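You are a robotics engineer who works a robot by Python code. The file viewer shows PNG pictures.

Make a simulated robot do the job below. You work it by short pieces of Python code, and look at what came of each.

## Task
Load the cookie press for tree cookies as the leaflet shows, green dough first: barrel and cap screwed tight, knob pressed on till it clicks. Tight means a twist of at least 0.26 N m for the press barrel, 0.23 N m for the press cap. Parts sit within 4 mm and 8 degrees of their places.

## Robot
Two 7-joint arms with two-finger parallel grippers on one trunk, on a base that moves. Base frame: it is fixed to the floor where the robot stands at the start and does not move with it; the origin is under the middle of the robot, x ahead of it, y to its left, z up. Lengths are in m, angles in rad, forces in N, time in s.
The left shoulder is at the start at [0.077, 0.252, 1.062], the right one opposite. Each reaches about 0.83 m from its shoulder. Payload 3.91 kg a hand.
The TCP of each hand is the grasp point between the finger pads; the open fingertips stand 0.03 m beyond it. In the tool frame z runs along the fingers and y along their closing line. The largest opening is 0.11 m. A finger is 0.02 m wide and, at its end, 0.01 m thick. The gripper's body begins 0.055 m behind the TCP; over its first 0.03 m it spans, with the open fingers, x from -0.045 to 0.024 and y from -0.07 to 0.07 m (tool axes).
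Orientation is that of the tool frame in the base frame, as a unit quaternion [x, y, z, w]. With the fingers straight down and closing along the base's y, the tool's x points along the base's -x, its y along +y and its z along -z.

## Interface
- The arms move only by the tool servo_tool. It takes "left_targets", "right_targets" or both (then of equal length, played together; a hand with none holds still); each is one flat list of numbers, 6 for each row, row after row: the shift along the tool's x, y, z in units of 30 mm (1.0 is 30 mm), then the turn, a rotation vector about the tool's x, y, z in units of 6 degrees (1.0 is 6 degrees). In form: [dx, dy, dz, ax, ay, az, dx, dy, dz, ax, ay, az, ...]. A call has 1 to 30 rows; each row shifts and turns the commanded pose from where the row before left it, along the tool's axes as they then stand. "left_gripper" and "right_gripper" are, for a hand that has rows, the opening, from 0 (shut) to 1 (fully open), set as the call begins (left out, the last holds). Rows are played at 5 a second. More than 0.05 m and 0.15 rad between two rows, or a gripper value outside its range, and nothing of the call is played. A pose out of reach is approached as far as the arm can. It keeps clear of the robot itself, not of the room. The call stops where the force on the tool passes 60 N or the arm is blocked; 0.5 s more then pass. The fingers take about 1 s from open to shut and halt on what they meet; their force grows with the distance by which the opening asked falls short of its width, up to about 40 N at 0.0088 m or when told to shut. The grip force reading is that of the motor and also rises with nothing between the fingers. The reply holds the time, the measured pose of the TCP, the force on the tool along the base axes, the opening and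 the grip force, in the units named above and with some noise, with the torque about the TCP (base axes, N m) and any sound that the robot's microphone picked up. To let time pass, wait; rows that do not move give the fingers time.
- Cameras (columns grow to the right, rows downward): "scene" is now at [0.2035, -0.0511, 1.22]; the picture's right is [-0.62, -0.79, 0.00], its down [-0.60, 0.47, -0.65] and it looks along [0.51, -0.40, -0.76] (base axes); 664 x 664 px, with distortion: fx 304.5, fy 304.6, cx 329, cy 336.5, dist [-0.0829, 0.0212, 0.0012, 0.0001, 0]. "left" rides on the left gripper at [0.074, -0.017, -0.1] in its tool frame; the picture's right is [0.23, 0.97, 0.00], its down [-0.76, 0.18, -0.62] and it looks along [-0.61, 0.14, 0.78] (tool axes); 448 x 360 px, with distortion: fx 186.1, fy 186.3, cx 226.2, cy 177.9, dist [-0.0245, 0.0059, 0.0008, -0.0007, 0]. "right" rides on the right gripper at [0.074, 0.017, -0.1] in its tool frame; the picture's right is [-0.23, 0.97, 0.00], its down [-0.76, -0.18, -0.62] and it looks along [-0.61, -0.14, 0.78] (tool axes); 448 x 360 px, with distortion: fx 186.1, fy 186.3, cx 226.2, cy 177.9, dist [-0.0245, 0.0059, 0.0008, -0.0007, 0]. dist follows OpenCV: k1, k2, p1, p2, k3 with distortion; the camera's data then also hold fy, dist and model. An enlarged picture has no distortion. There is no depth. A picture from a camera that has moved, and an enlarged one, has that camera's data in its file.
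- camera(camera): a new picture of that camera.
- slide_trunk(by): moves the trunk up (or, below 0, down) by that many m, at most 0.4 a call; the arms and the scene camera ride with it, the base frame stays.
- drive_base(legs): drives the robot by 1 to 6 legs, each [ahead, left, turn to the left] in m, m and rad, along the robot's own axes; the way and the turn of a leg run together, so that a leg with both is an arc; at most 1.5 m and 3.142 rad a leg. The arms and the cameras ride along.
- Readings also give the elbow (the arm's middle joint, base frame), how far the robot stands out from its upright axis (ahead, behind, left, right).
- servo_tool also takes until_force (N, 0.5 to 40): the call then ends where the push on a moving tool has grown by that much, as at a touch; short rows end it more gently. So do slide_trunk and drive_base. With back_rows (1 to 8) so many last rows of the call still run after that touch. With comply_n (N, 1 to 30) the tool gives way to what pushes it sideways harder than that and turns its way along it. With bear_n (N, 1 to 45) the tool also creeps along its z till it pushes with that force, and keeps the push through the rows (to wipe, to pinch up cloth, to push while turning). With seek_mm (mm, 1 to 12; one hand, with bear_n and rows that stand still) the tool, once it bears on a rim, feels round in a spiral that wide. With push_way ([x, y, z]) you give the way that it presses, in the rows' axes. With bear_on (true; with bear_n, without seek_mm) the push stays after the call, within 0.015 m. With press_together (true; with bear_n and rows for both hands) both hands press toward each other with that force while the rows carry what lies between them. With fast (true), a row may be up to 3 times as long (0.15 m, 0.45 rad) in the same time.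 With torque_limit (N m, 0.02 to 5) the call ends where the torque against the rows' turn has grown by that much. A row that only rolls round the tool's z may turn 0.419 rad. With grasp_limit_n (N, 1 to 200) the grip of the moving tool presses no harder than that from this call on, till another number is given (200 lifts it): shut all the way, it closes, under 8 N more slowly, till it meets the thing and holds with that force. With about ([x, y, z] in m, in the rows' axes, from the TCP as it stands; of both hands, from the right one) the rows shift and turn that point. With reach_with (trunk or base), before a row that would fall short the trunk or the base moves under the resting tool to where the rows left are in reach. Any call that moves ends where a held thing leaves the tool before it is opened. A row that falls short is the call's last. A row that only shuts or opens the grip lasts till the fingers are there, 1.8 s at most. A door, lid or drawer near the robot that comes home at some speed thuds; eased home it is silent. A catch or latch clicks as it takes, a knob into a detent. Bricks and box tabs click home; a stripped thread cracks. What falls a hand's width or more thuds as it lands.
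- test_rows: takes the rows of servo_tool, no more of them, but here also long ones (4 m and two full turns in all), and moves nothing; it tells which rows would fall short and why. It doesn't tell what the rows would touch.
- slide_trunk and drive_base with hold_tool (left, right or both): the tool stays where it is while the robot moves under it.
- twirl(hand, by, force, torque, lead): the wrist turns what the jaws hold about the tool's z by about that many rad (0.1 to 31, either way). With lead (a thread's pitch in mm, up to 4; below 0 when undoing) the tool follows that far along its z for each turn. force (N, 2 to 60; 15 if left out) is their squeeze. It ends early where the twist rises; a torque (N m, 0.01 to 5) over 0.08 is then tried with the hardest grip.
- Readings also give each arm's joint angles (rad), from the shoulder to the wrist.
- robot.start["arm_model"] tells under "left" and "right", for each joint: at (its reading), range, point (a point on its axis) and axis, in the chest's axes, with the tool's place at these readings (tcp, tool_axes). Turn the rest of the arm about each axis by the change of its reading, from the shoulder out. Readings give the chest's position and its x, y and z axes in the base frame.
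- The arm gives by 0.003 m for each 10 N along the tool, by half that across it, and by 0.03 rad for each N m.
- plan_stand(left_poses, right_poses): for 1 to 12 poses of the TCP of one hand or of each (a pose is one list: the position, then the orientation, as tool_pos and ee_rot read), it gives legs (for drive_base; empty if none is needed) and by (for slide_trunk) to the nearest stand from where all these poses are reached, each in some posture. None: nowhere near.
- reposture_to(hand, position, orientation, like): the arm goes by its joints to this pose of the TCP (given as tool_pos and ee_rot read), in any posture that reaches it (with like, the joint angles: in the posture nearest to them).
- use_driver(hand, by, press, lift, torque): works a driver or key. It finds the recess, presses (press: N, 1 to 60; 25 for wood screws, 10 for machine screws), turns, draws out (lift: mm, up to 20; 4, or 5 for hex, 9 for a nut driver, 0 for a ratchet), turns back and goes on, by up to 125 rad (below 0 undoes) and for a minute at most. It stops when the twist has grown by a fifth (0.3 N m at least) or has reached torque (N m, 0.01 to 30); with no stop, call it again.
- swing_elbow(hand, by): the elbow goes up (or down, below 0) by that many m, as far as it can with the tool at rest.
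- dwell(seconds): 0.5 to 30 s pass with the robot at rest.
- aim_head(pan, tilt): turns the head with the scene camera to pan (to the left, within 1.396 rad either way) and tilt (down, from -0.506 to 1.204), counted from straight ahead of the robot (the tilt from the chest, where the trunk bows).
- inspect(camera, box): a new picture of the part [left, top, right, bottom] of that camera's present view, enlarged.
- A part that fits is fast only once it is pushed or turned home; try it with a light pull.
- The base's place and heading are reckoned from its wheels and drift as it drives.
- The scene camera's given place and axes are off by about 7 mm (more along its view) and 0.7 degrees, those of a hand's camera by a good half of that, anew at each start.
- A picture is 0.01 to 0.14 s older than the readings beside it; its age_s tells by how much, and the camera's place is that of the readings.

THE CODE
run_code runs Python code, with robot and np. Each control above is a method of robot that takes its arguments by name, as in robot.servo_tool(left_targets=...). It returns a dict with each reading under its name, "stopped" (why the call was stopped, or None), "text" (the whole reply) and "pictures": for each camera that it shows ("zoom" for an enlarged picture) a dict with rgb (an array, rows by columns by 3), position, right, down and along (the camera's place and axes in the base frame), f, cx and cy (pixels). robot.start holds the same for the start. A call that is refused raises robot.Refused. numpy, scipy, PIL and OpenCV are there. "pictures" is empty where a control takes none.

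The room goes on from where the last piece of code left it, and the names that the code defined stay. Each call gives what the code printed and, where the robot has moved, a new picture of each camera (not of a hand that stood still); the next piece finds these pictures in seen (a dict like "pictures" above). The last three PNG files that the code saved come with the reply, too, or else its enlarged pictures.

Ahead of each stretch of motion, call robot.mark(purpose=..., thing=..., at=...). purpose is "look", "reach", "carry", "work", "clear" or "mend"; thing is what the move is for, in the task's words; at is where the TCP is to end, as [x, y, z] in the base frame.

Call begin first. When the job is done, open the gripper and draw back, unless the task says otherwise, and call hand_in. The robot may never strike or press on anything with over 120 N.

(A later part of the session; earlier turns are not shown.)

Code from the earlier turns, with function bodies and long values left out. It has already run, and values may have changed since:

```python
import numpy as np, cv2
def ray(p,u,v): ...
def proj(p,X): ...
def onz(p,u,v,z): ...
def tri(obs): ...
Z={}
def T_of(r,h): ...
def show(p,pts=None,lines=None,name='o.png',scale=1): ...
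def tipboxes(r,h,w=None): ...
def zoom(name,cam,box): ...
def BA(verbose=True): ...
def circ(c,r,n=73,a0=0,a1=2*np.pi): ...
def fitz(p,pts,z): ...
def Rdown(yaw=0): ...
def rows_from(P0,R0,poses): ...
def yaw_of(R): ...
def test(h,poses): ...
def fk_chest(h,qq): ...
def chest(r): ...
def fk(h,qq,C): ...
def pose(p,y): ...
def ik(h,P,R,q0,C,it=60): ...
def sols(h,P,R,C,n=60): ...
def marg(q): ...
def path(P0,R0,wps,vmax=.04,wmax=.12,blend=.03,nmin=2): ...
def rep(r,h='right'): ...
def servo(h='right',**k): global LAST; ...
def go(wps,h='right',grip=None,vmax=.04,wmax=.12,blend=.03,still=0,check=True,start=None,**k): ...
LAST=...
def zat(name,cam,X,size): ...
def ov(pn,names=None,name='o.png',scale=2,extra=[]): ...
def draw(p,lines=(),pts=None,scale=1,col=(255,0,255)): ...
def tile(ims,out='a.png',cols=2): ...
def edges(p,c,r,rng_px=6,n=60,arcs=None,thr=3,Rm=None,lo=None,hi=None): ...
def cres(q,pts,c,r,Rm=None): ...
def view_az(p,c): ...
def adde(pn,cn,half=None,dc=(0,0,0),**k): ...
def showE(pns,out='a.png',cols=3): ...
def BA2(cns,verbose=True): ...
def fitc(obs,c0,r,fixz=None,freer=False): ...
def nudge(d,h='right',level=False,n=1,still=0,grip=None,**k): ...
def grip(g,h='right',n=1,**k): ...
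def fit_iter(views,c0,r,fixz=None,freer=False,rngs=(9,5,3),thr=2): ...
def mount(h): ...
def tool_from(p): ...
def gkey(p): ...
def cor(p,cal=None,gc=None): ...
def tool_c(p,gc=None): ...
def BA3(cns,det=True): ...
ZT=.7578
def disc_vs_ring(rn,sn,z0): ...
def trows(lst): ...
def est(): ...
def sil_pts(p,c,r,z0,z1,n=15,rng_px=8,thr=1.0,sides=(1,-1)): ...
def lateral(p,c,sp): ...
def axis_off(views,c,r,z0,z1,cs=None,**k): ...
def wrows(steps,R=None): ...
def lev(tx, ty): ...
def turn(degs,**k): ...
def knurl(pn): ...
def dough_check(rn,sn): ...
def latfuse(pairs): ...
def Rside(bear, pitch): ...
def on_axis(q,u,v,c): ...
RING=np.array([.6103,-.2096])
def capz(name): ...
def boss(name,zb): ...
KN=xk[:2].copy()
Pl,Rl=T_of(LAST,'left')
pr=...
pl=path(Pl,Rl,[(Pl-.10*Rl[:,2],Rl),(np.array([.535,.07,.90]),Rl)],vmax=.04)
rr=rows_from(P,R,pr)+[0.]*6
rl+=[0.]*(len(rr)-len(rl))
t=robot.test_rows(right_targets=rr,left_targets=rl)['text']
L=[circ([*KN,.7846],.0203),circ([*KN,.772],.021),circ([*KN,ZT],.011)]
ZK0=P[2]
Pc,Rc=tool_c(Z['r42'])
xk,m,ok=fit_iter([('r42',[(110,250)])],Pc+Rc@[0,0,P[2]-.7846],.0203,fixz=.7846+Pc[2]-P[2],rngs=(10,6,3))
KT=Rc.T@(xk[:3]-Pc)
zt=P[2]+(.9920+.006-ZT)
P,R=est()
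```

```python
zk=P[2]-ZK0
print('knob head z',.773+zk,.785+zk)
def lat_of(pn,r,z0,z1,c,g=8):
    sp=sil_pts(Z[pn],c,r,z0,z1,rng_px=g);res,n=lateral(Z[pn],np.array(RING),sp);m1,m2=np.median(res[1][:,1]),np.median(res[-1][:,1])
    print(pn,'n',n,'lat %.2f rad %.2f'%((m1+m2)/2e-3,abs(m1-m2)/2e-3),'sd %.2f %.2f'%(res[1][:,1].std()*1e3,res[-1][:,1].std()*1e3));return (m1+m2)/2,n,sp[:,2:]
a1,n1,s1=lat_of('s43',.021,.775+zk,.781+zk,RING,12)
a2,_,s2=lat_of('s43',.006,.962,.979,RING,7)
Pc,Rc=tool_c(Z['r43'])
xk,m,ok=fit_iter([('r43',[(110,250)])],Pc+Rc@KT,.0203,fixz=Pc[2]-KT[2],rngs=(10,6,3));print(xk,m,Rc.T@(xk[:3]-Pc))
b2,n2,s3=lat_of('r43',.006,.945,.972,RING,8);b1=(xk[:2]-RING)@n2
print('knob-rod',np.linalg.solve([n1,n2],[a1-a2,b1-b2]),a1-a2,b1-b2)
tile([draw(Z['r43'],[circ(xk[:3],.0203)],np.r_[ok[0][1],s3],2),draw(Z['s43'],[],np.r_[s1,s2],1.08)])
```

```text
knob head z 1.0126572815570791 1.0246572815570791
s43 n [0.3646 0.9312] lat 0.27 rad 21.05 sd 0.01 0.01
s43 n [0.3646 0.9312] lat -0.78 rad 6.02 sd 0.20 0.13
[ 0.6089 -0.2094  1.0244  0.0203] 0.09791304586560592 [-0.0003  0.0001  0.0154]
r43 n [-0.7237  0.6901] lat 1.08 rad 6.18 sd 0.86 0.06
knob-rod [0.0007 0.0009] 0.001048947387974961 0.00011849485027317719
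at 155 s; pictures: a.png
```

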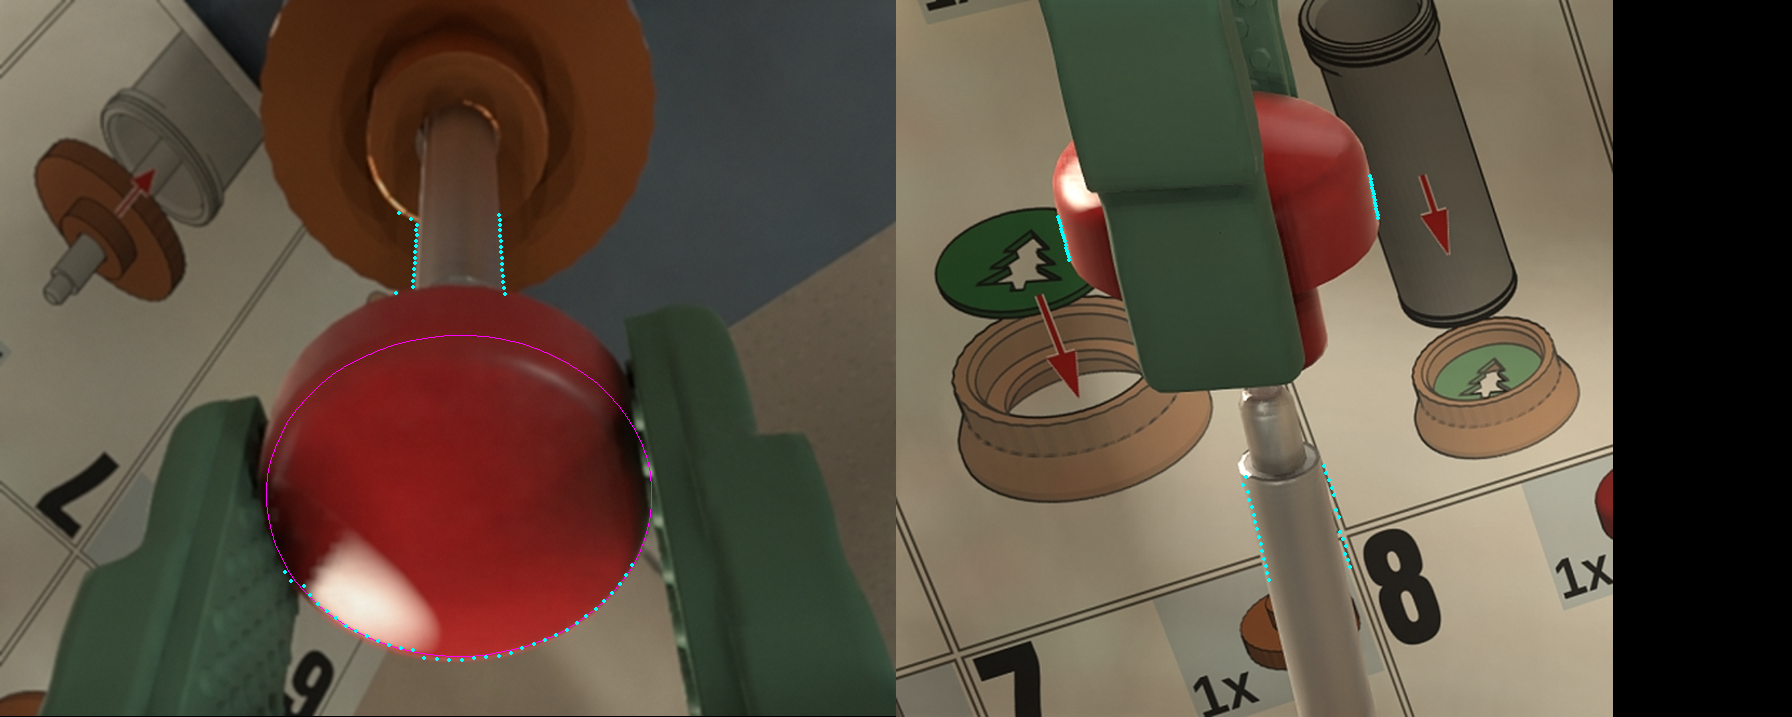

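```python
robot.mark(purpose='carry',thing='knob',at=[*RING,1.025])
r=servo(right_targets=wrows([[-.0007,-.0009,-.001],[0,0,-.002]]+[[0,0,-.002]]*8),until_force=5)
P,R=est();print('neck bottom',ZT+P[2]-ZK0)
zat('r44','right',[*RING,.99],120);zat('s44','scene',[*RING,.995],70)
```

```text
t 157.5 stop None | P [ 0.6085 -0.2114  1.023 ] yaw 60.0 z [ 0.0015  0.0055 -1.    ] | F [0.7, -0.4, 2.7] T [-0.03, -0.09, 0.04] | w 0.04 39.6 q [2.428, 0.525, -1.59, 1.248, 1.775, -1.765, -0.309]
   > right joints allow a turn about the tool's z of: [3.316, -2.618]
   > heard: snap
est [ 0.6088 -0.2109  1.0239] [ 0.6085 -0.2114  1.023 ] [ 0.6094 -0.2109  1.0238]
neck bottom 0.9813411769800652
at 158 s; pictures: scene, right, 419_zoom.png, 421_zoom.png
```

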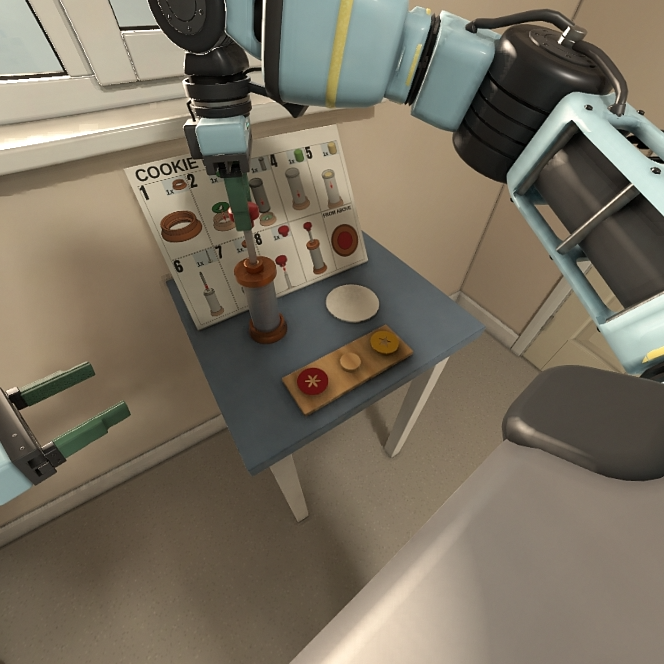

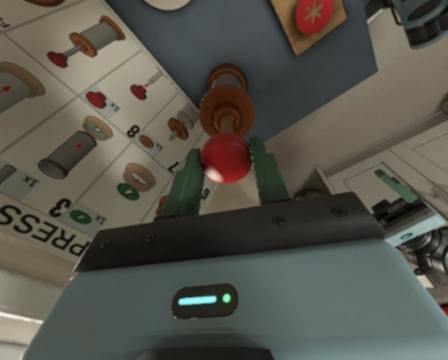

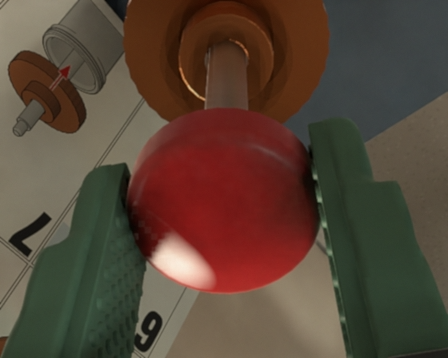

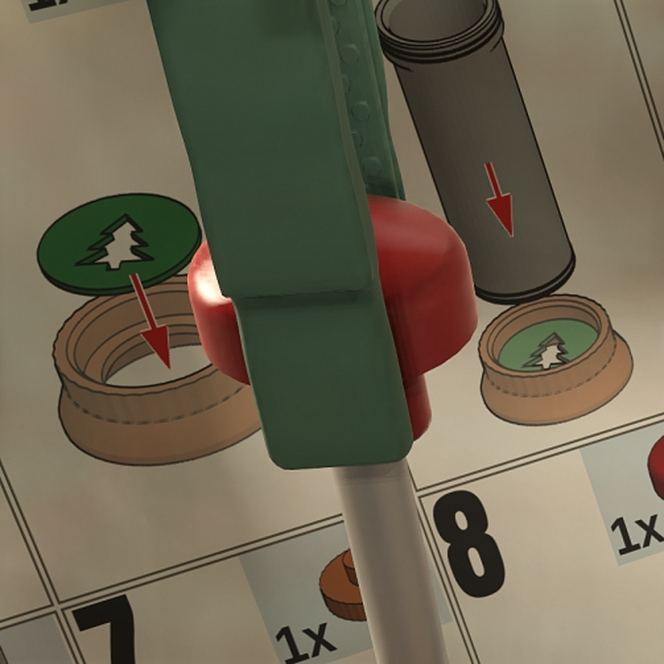

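```python
robot.mark(purpose='work',thing='knob',at=[*RING,1.023])
servo(right_targets=[0.]*18,bear_n=10)
P,R=est();print('neck bottom',ZT+P[2]-ZK0)
robot.mark(purpose='work',thing='knob',at=[*RING,1.032])
servo(right_targets=trows([[0,0,-.005],[0,0,-.005],[0,0,-.004],[0,0,0],[0,0,0]]))
P,R=est();print('neck bottom',ZT+P[2]-ZK0)
zat('s45','scene',[*RING,.995],70);zat('l45','left',[*RING,.99],75)
```

```text
t 158.3 stop None | P [ 0.6088 -0.2108  1.0224] yaw 60.2 z [ 0.0052  0.003  -1.    ] | F [0.6, -0.6, 10.0] T [-0.08, -0.06, 0.03] | w 0.04 40.3 q [2.426, 0.525, -1.59, 1.251, 1.77, -1.761, -0.305]
   > right joints allow a turn about the tool's z of: [3.316, -2.618]
est [ 0.6081 -0.2095  1.0236] [ 0.6088 -0.2108  1.0224] [ 0.6091 -0.2103  1.0209]
neck bottom 0.9800786995914456
t 159.4 stop None | P [ 0.6102 -0.2108  1.0293] yaw 60.3 z [-0.0013  0.0062 -1.    ] | F [0.5, -0.1, -0.6] T [0.0, -0.04, 0.01] | w 0.04 39.9 q [2.435, 0.513, -1.581, 1.223, 1.777, -1.782, -0.318]
   > right joints allow a turn about the tool's z of: [3.316, -2.618]
est [ 0.6088 -0.2102  1.0318] [ 0.6102 -0.2108  1.0293] [ 0.6102 -0.2101  1.0315]
neck bottom 0.9886342119442121
at 159 s; pictures: scene, right, 428_zoom.png, 430_zoom.png
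```

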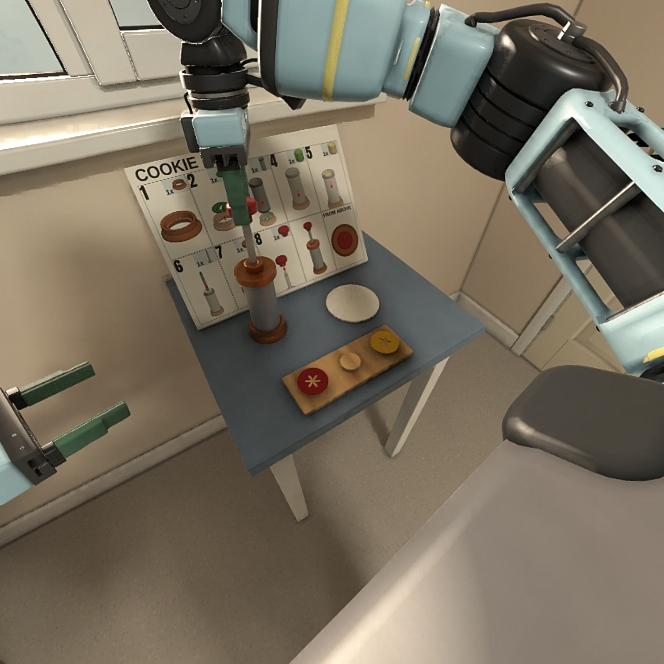

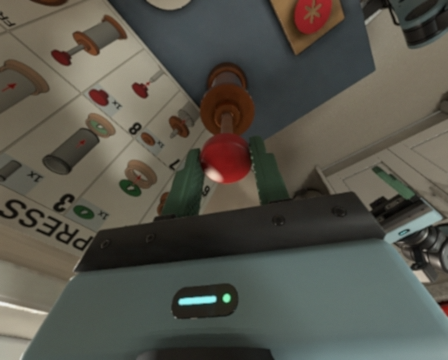

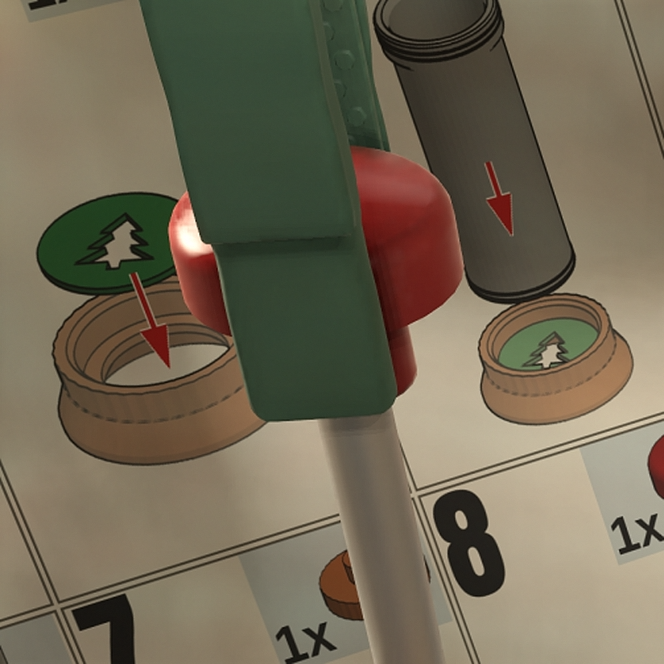

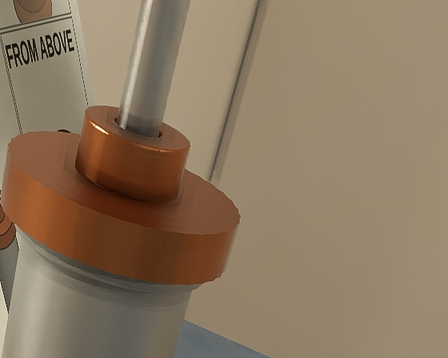

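```python
robot.mark(purpose='carry',thing='plunger',at=[*RING,1.023])
servo(right_targets=trows([[0,0,.003],[0,0,.003],[0,0,.002],[0,0,.0015]]),until_force=3)
P,R=est();print('neck bottom',ZT+P[2]-ZK0)
robot.mark(purpose='clear',thing='knob',at=[.47,-.38,1.06])
grip(.65)
P,R=est()
go([([P[0],P[1],1.075],60),([.47,-.38,1.06],30)],start=(P,R),vmax=.035,blend=.02)
zat('s46','scene',[*RING,.885],190);zat('l46','left',[*RING,.86],170);zoom('s46b','scene',[195,235,480,440])
```

```text
t 161.1 stop stopped in row 4 (right hand): the force on the tool changed by as much as was asked; the commanded pose now lies on the row's line, as far along as the tool got | P [ 0.6101 -0.2119  1.0227] yaw 60.3 z [-0.002   0.0035 -1.    ] | F [0.1, -0.6, 1.6] T [0.02, -0.07, -0.04] | w 0.04 39.7 q [2.421, 0.522, -1.58, 1.241, 1.768, -1.772, -0.311]
   > right joints allow a turn about the tool's z of: [3.316, -2.618]
   > stopped in row 4 (right hand): the force on the tool changed by as much as was asked; the commanded pose now lies on the row's line, as far along as the tool got
est [ 0.6084 -0.2105  1.0224] [ 0.6101 -0.2119  1.0227] [ 0.6094 -0.2108  1.0237]
neck bottom 0.9807066185995584
t 161.6 stop None | P [ 0.61   -0.2118  1.0227] yaw 60.3 z [-0.0003  0.0045 -1.    ] | F [-0.4, 0.1, 0.5] T [0.02, 0.0, 0.01] | w 0.0716 0.1 q [2.421, 0.522, -1.58, 1.241, 1.768, -1.772, -0.311]
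   > right joints allow a turn about the tool's z of: [3.316, -2.618]
est [ 0.6084 -0.2104  1.0224] [ 0.61   -0.2118  1.0227] [ 0.6095 -0.2108  1.0237]
t 164.0 stop None | P [ 0.4696 -0.3795  1.0612] yaw 30.0 z [-0.0033 -0.003  -1.    ] | F [-0.2, -0.6, -0.5] T [-0.01, 0.02, -0.01] | w 0.0716 0.0 q [2.56, 1.119, -1.543, 1.759, 1.843, -1.937, 0.171]
   > right joints allow a turn about the tool's z of: [2.793, -3.142]
at 164 s; pictures: scene, right, 439_zoom.png, 441_zoom.png, 442_zoom.png
```

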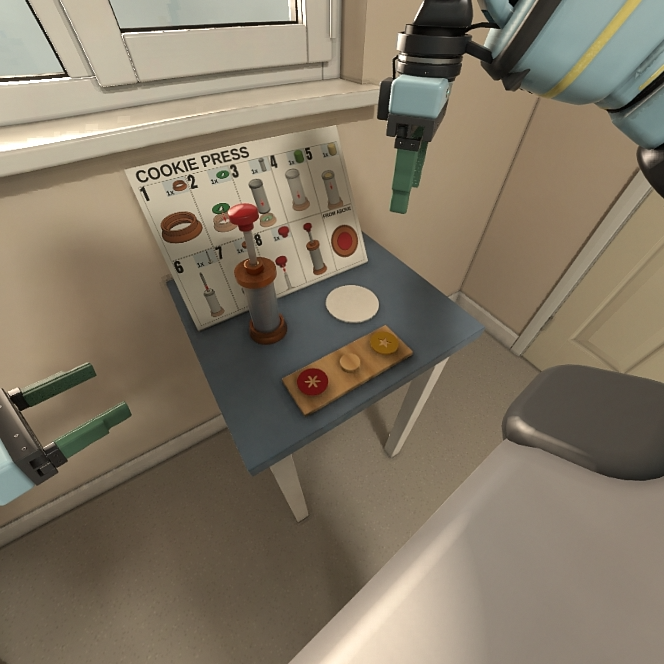

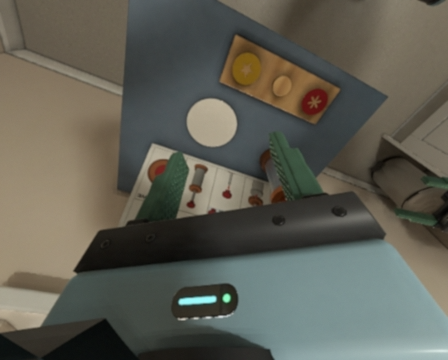

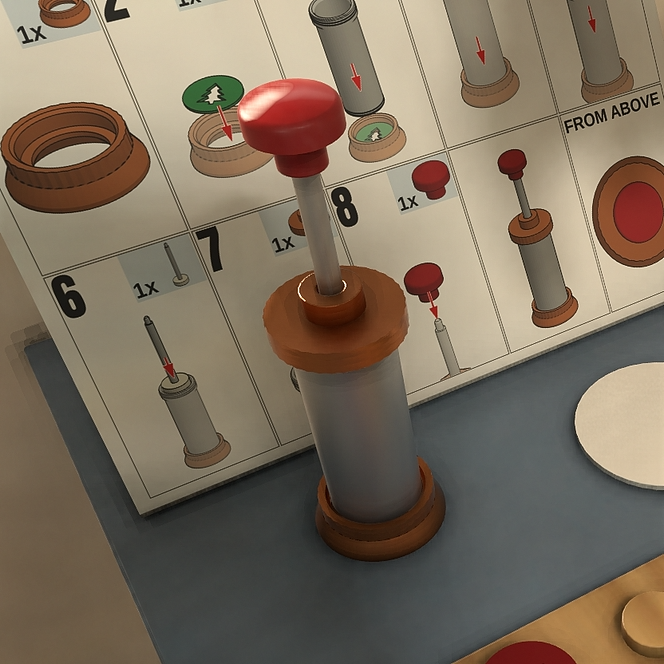

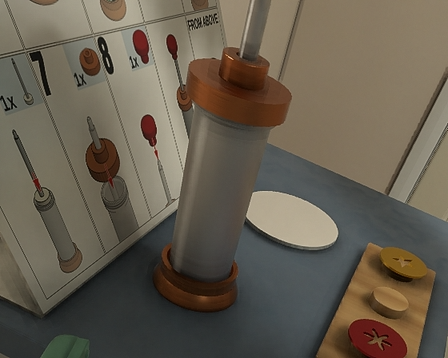

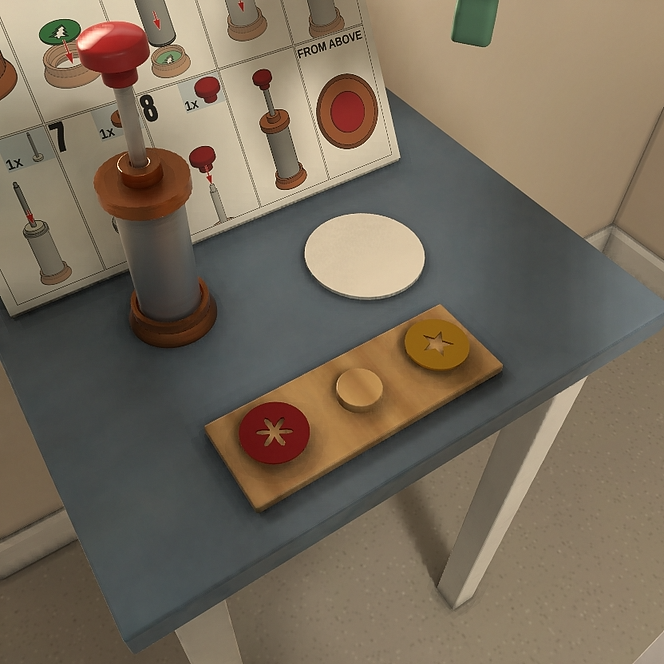

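Request:
hand_in()

```text
Handed in.
```

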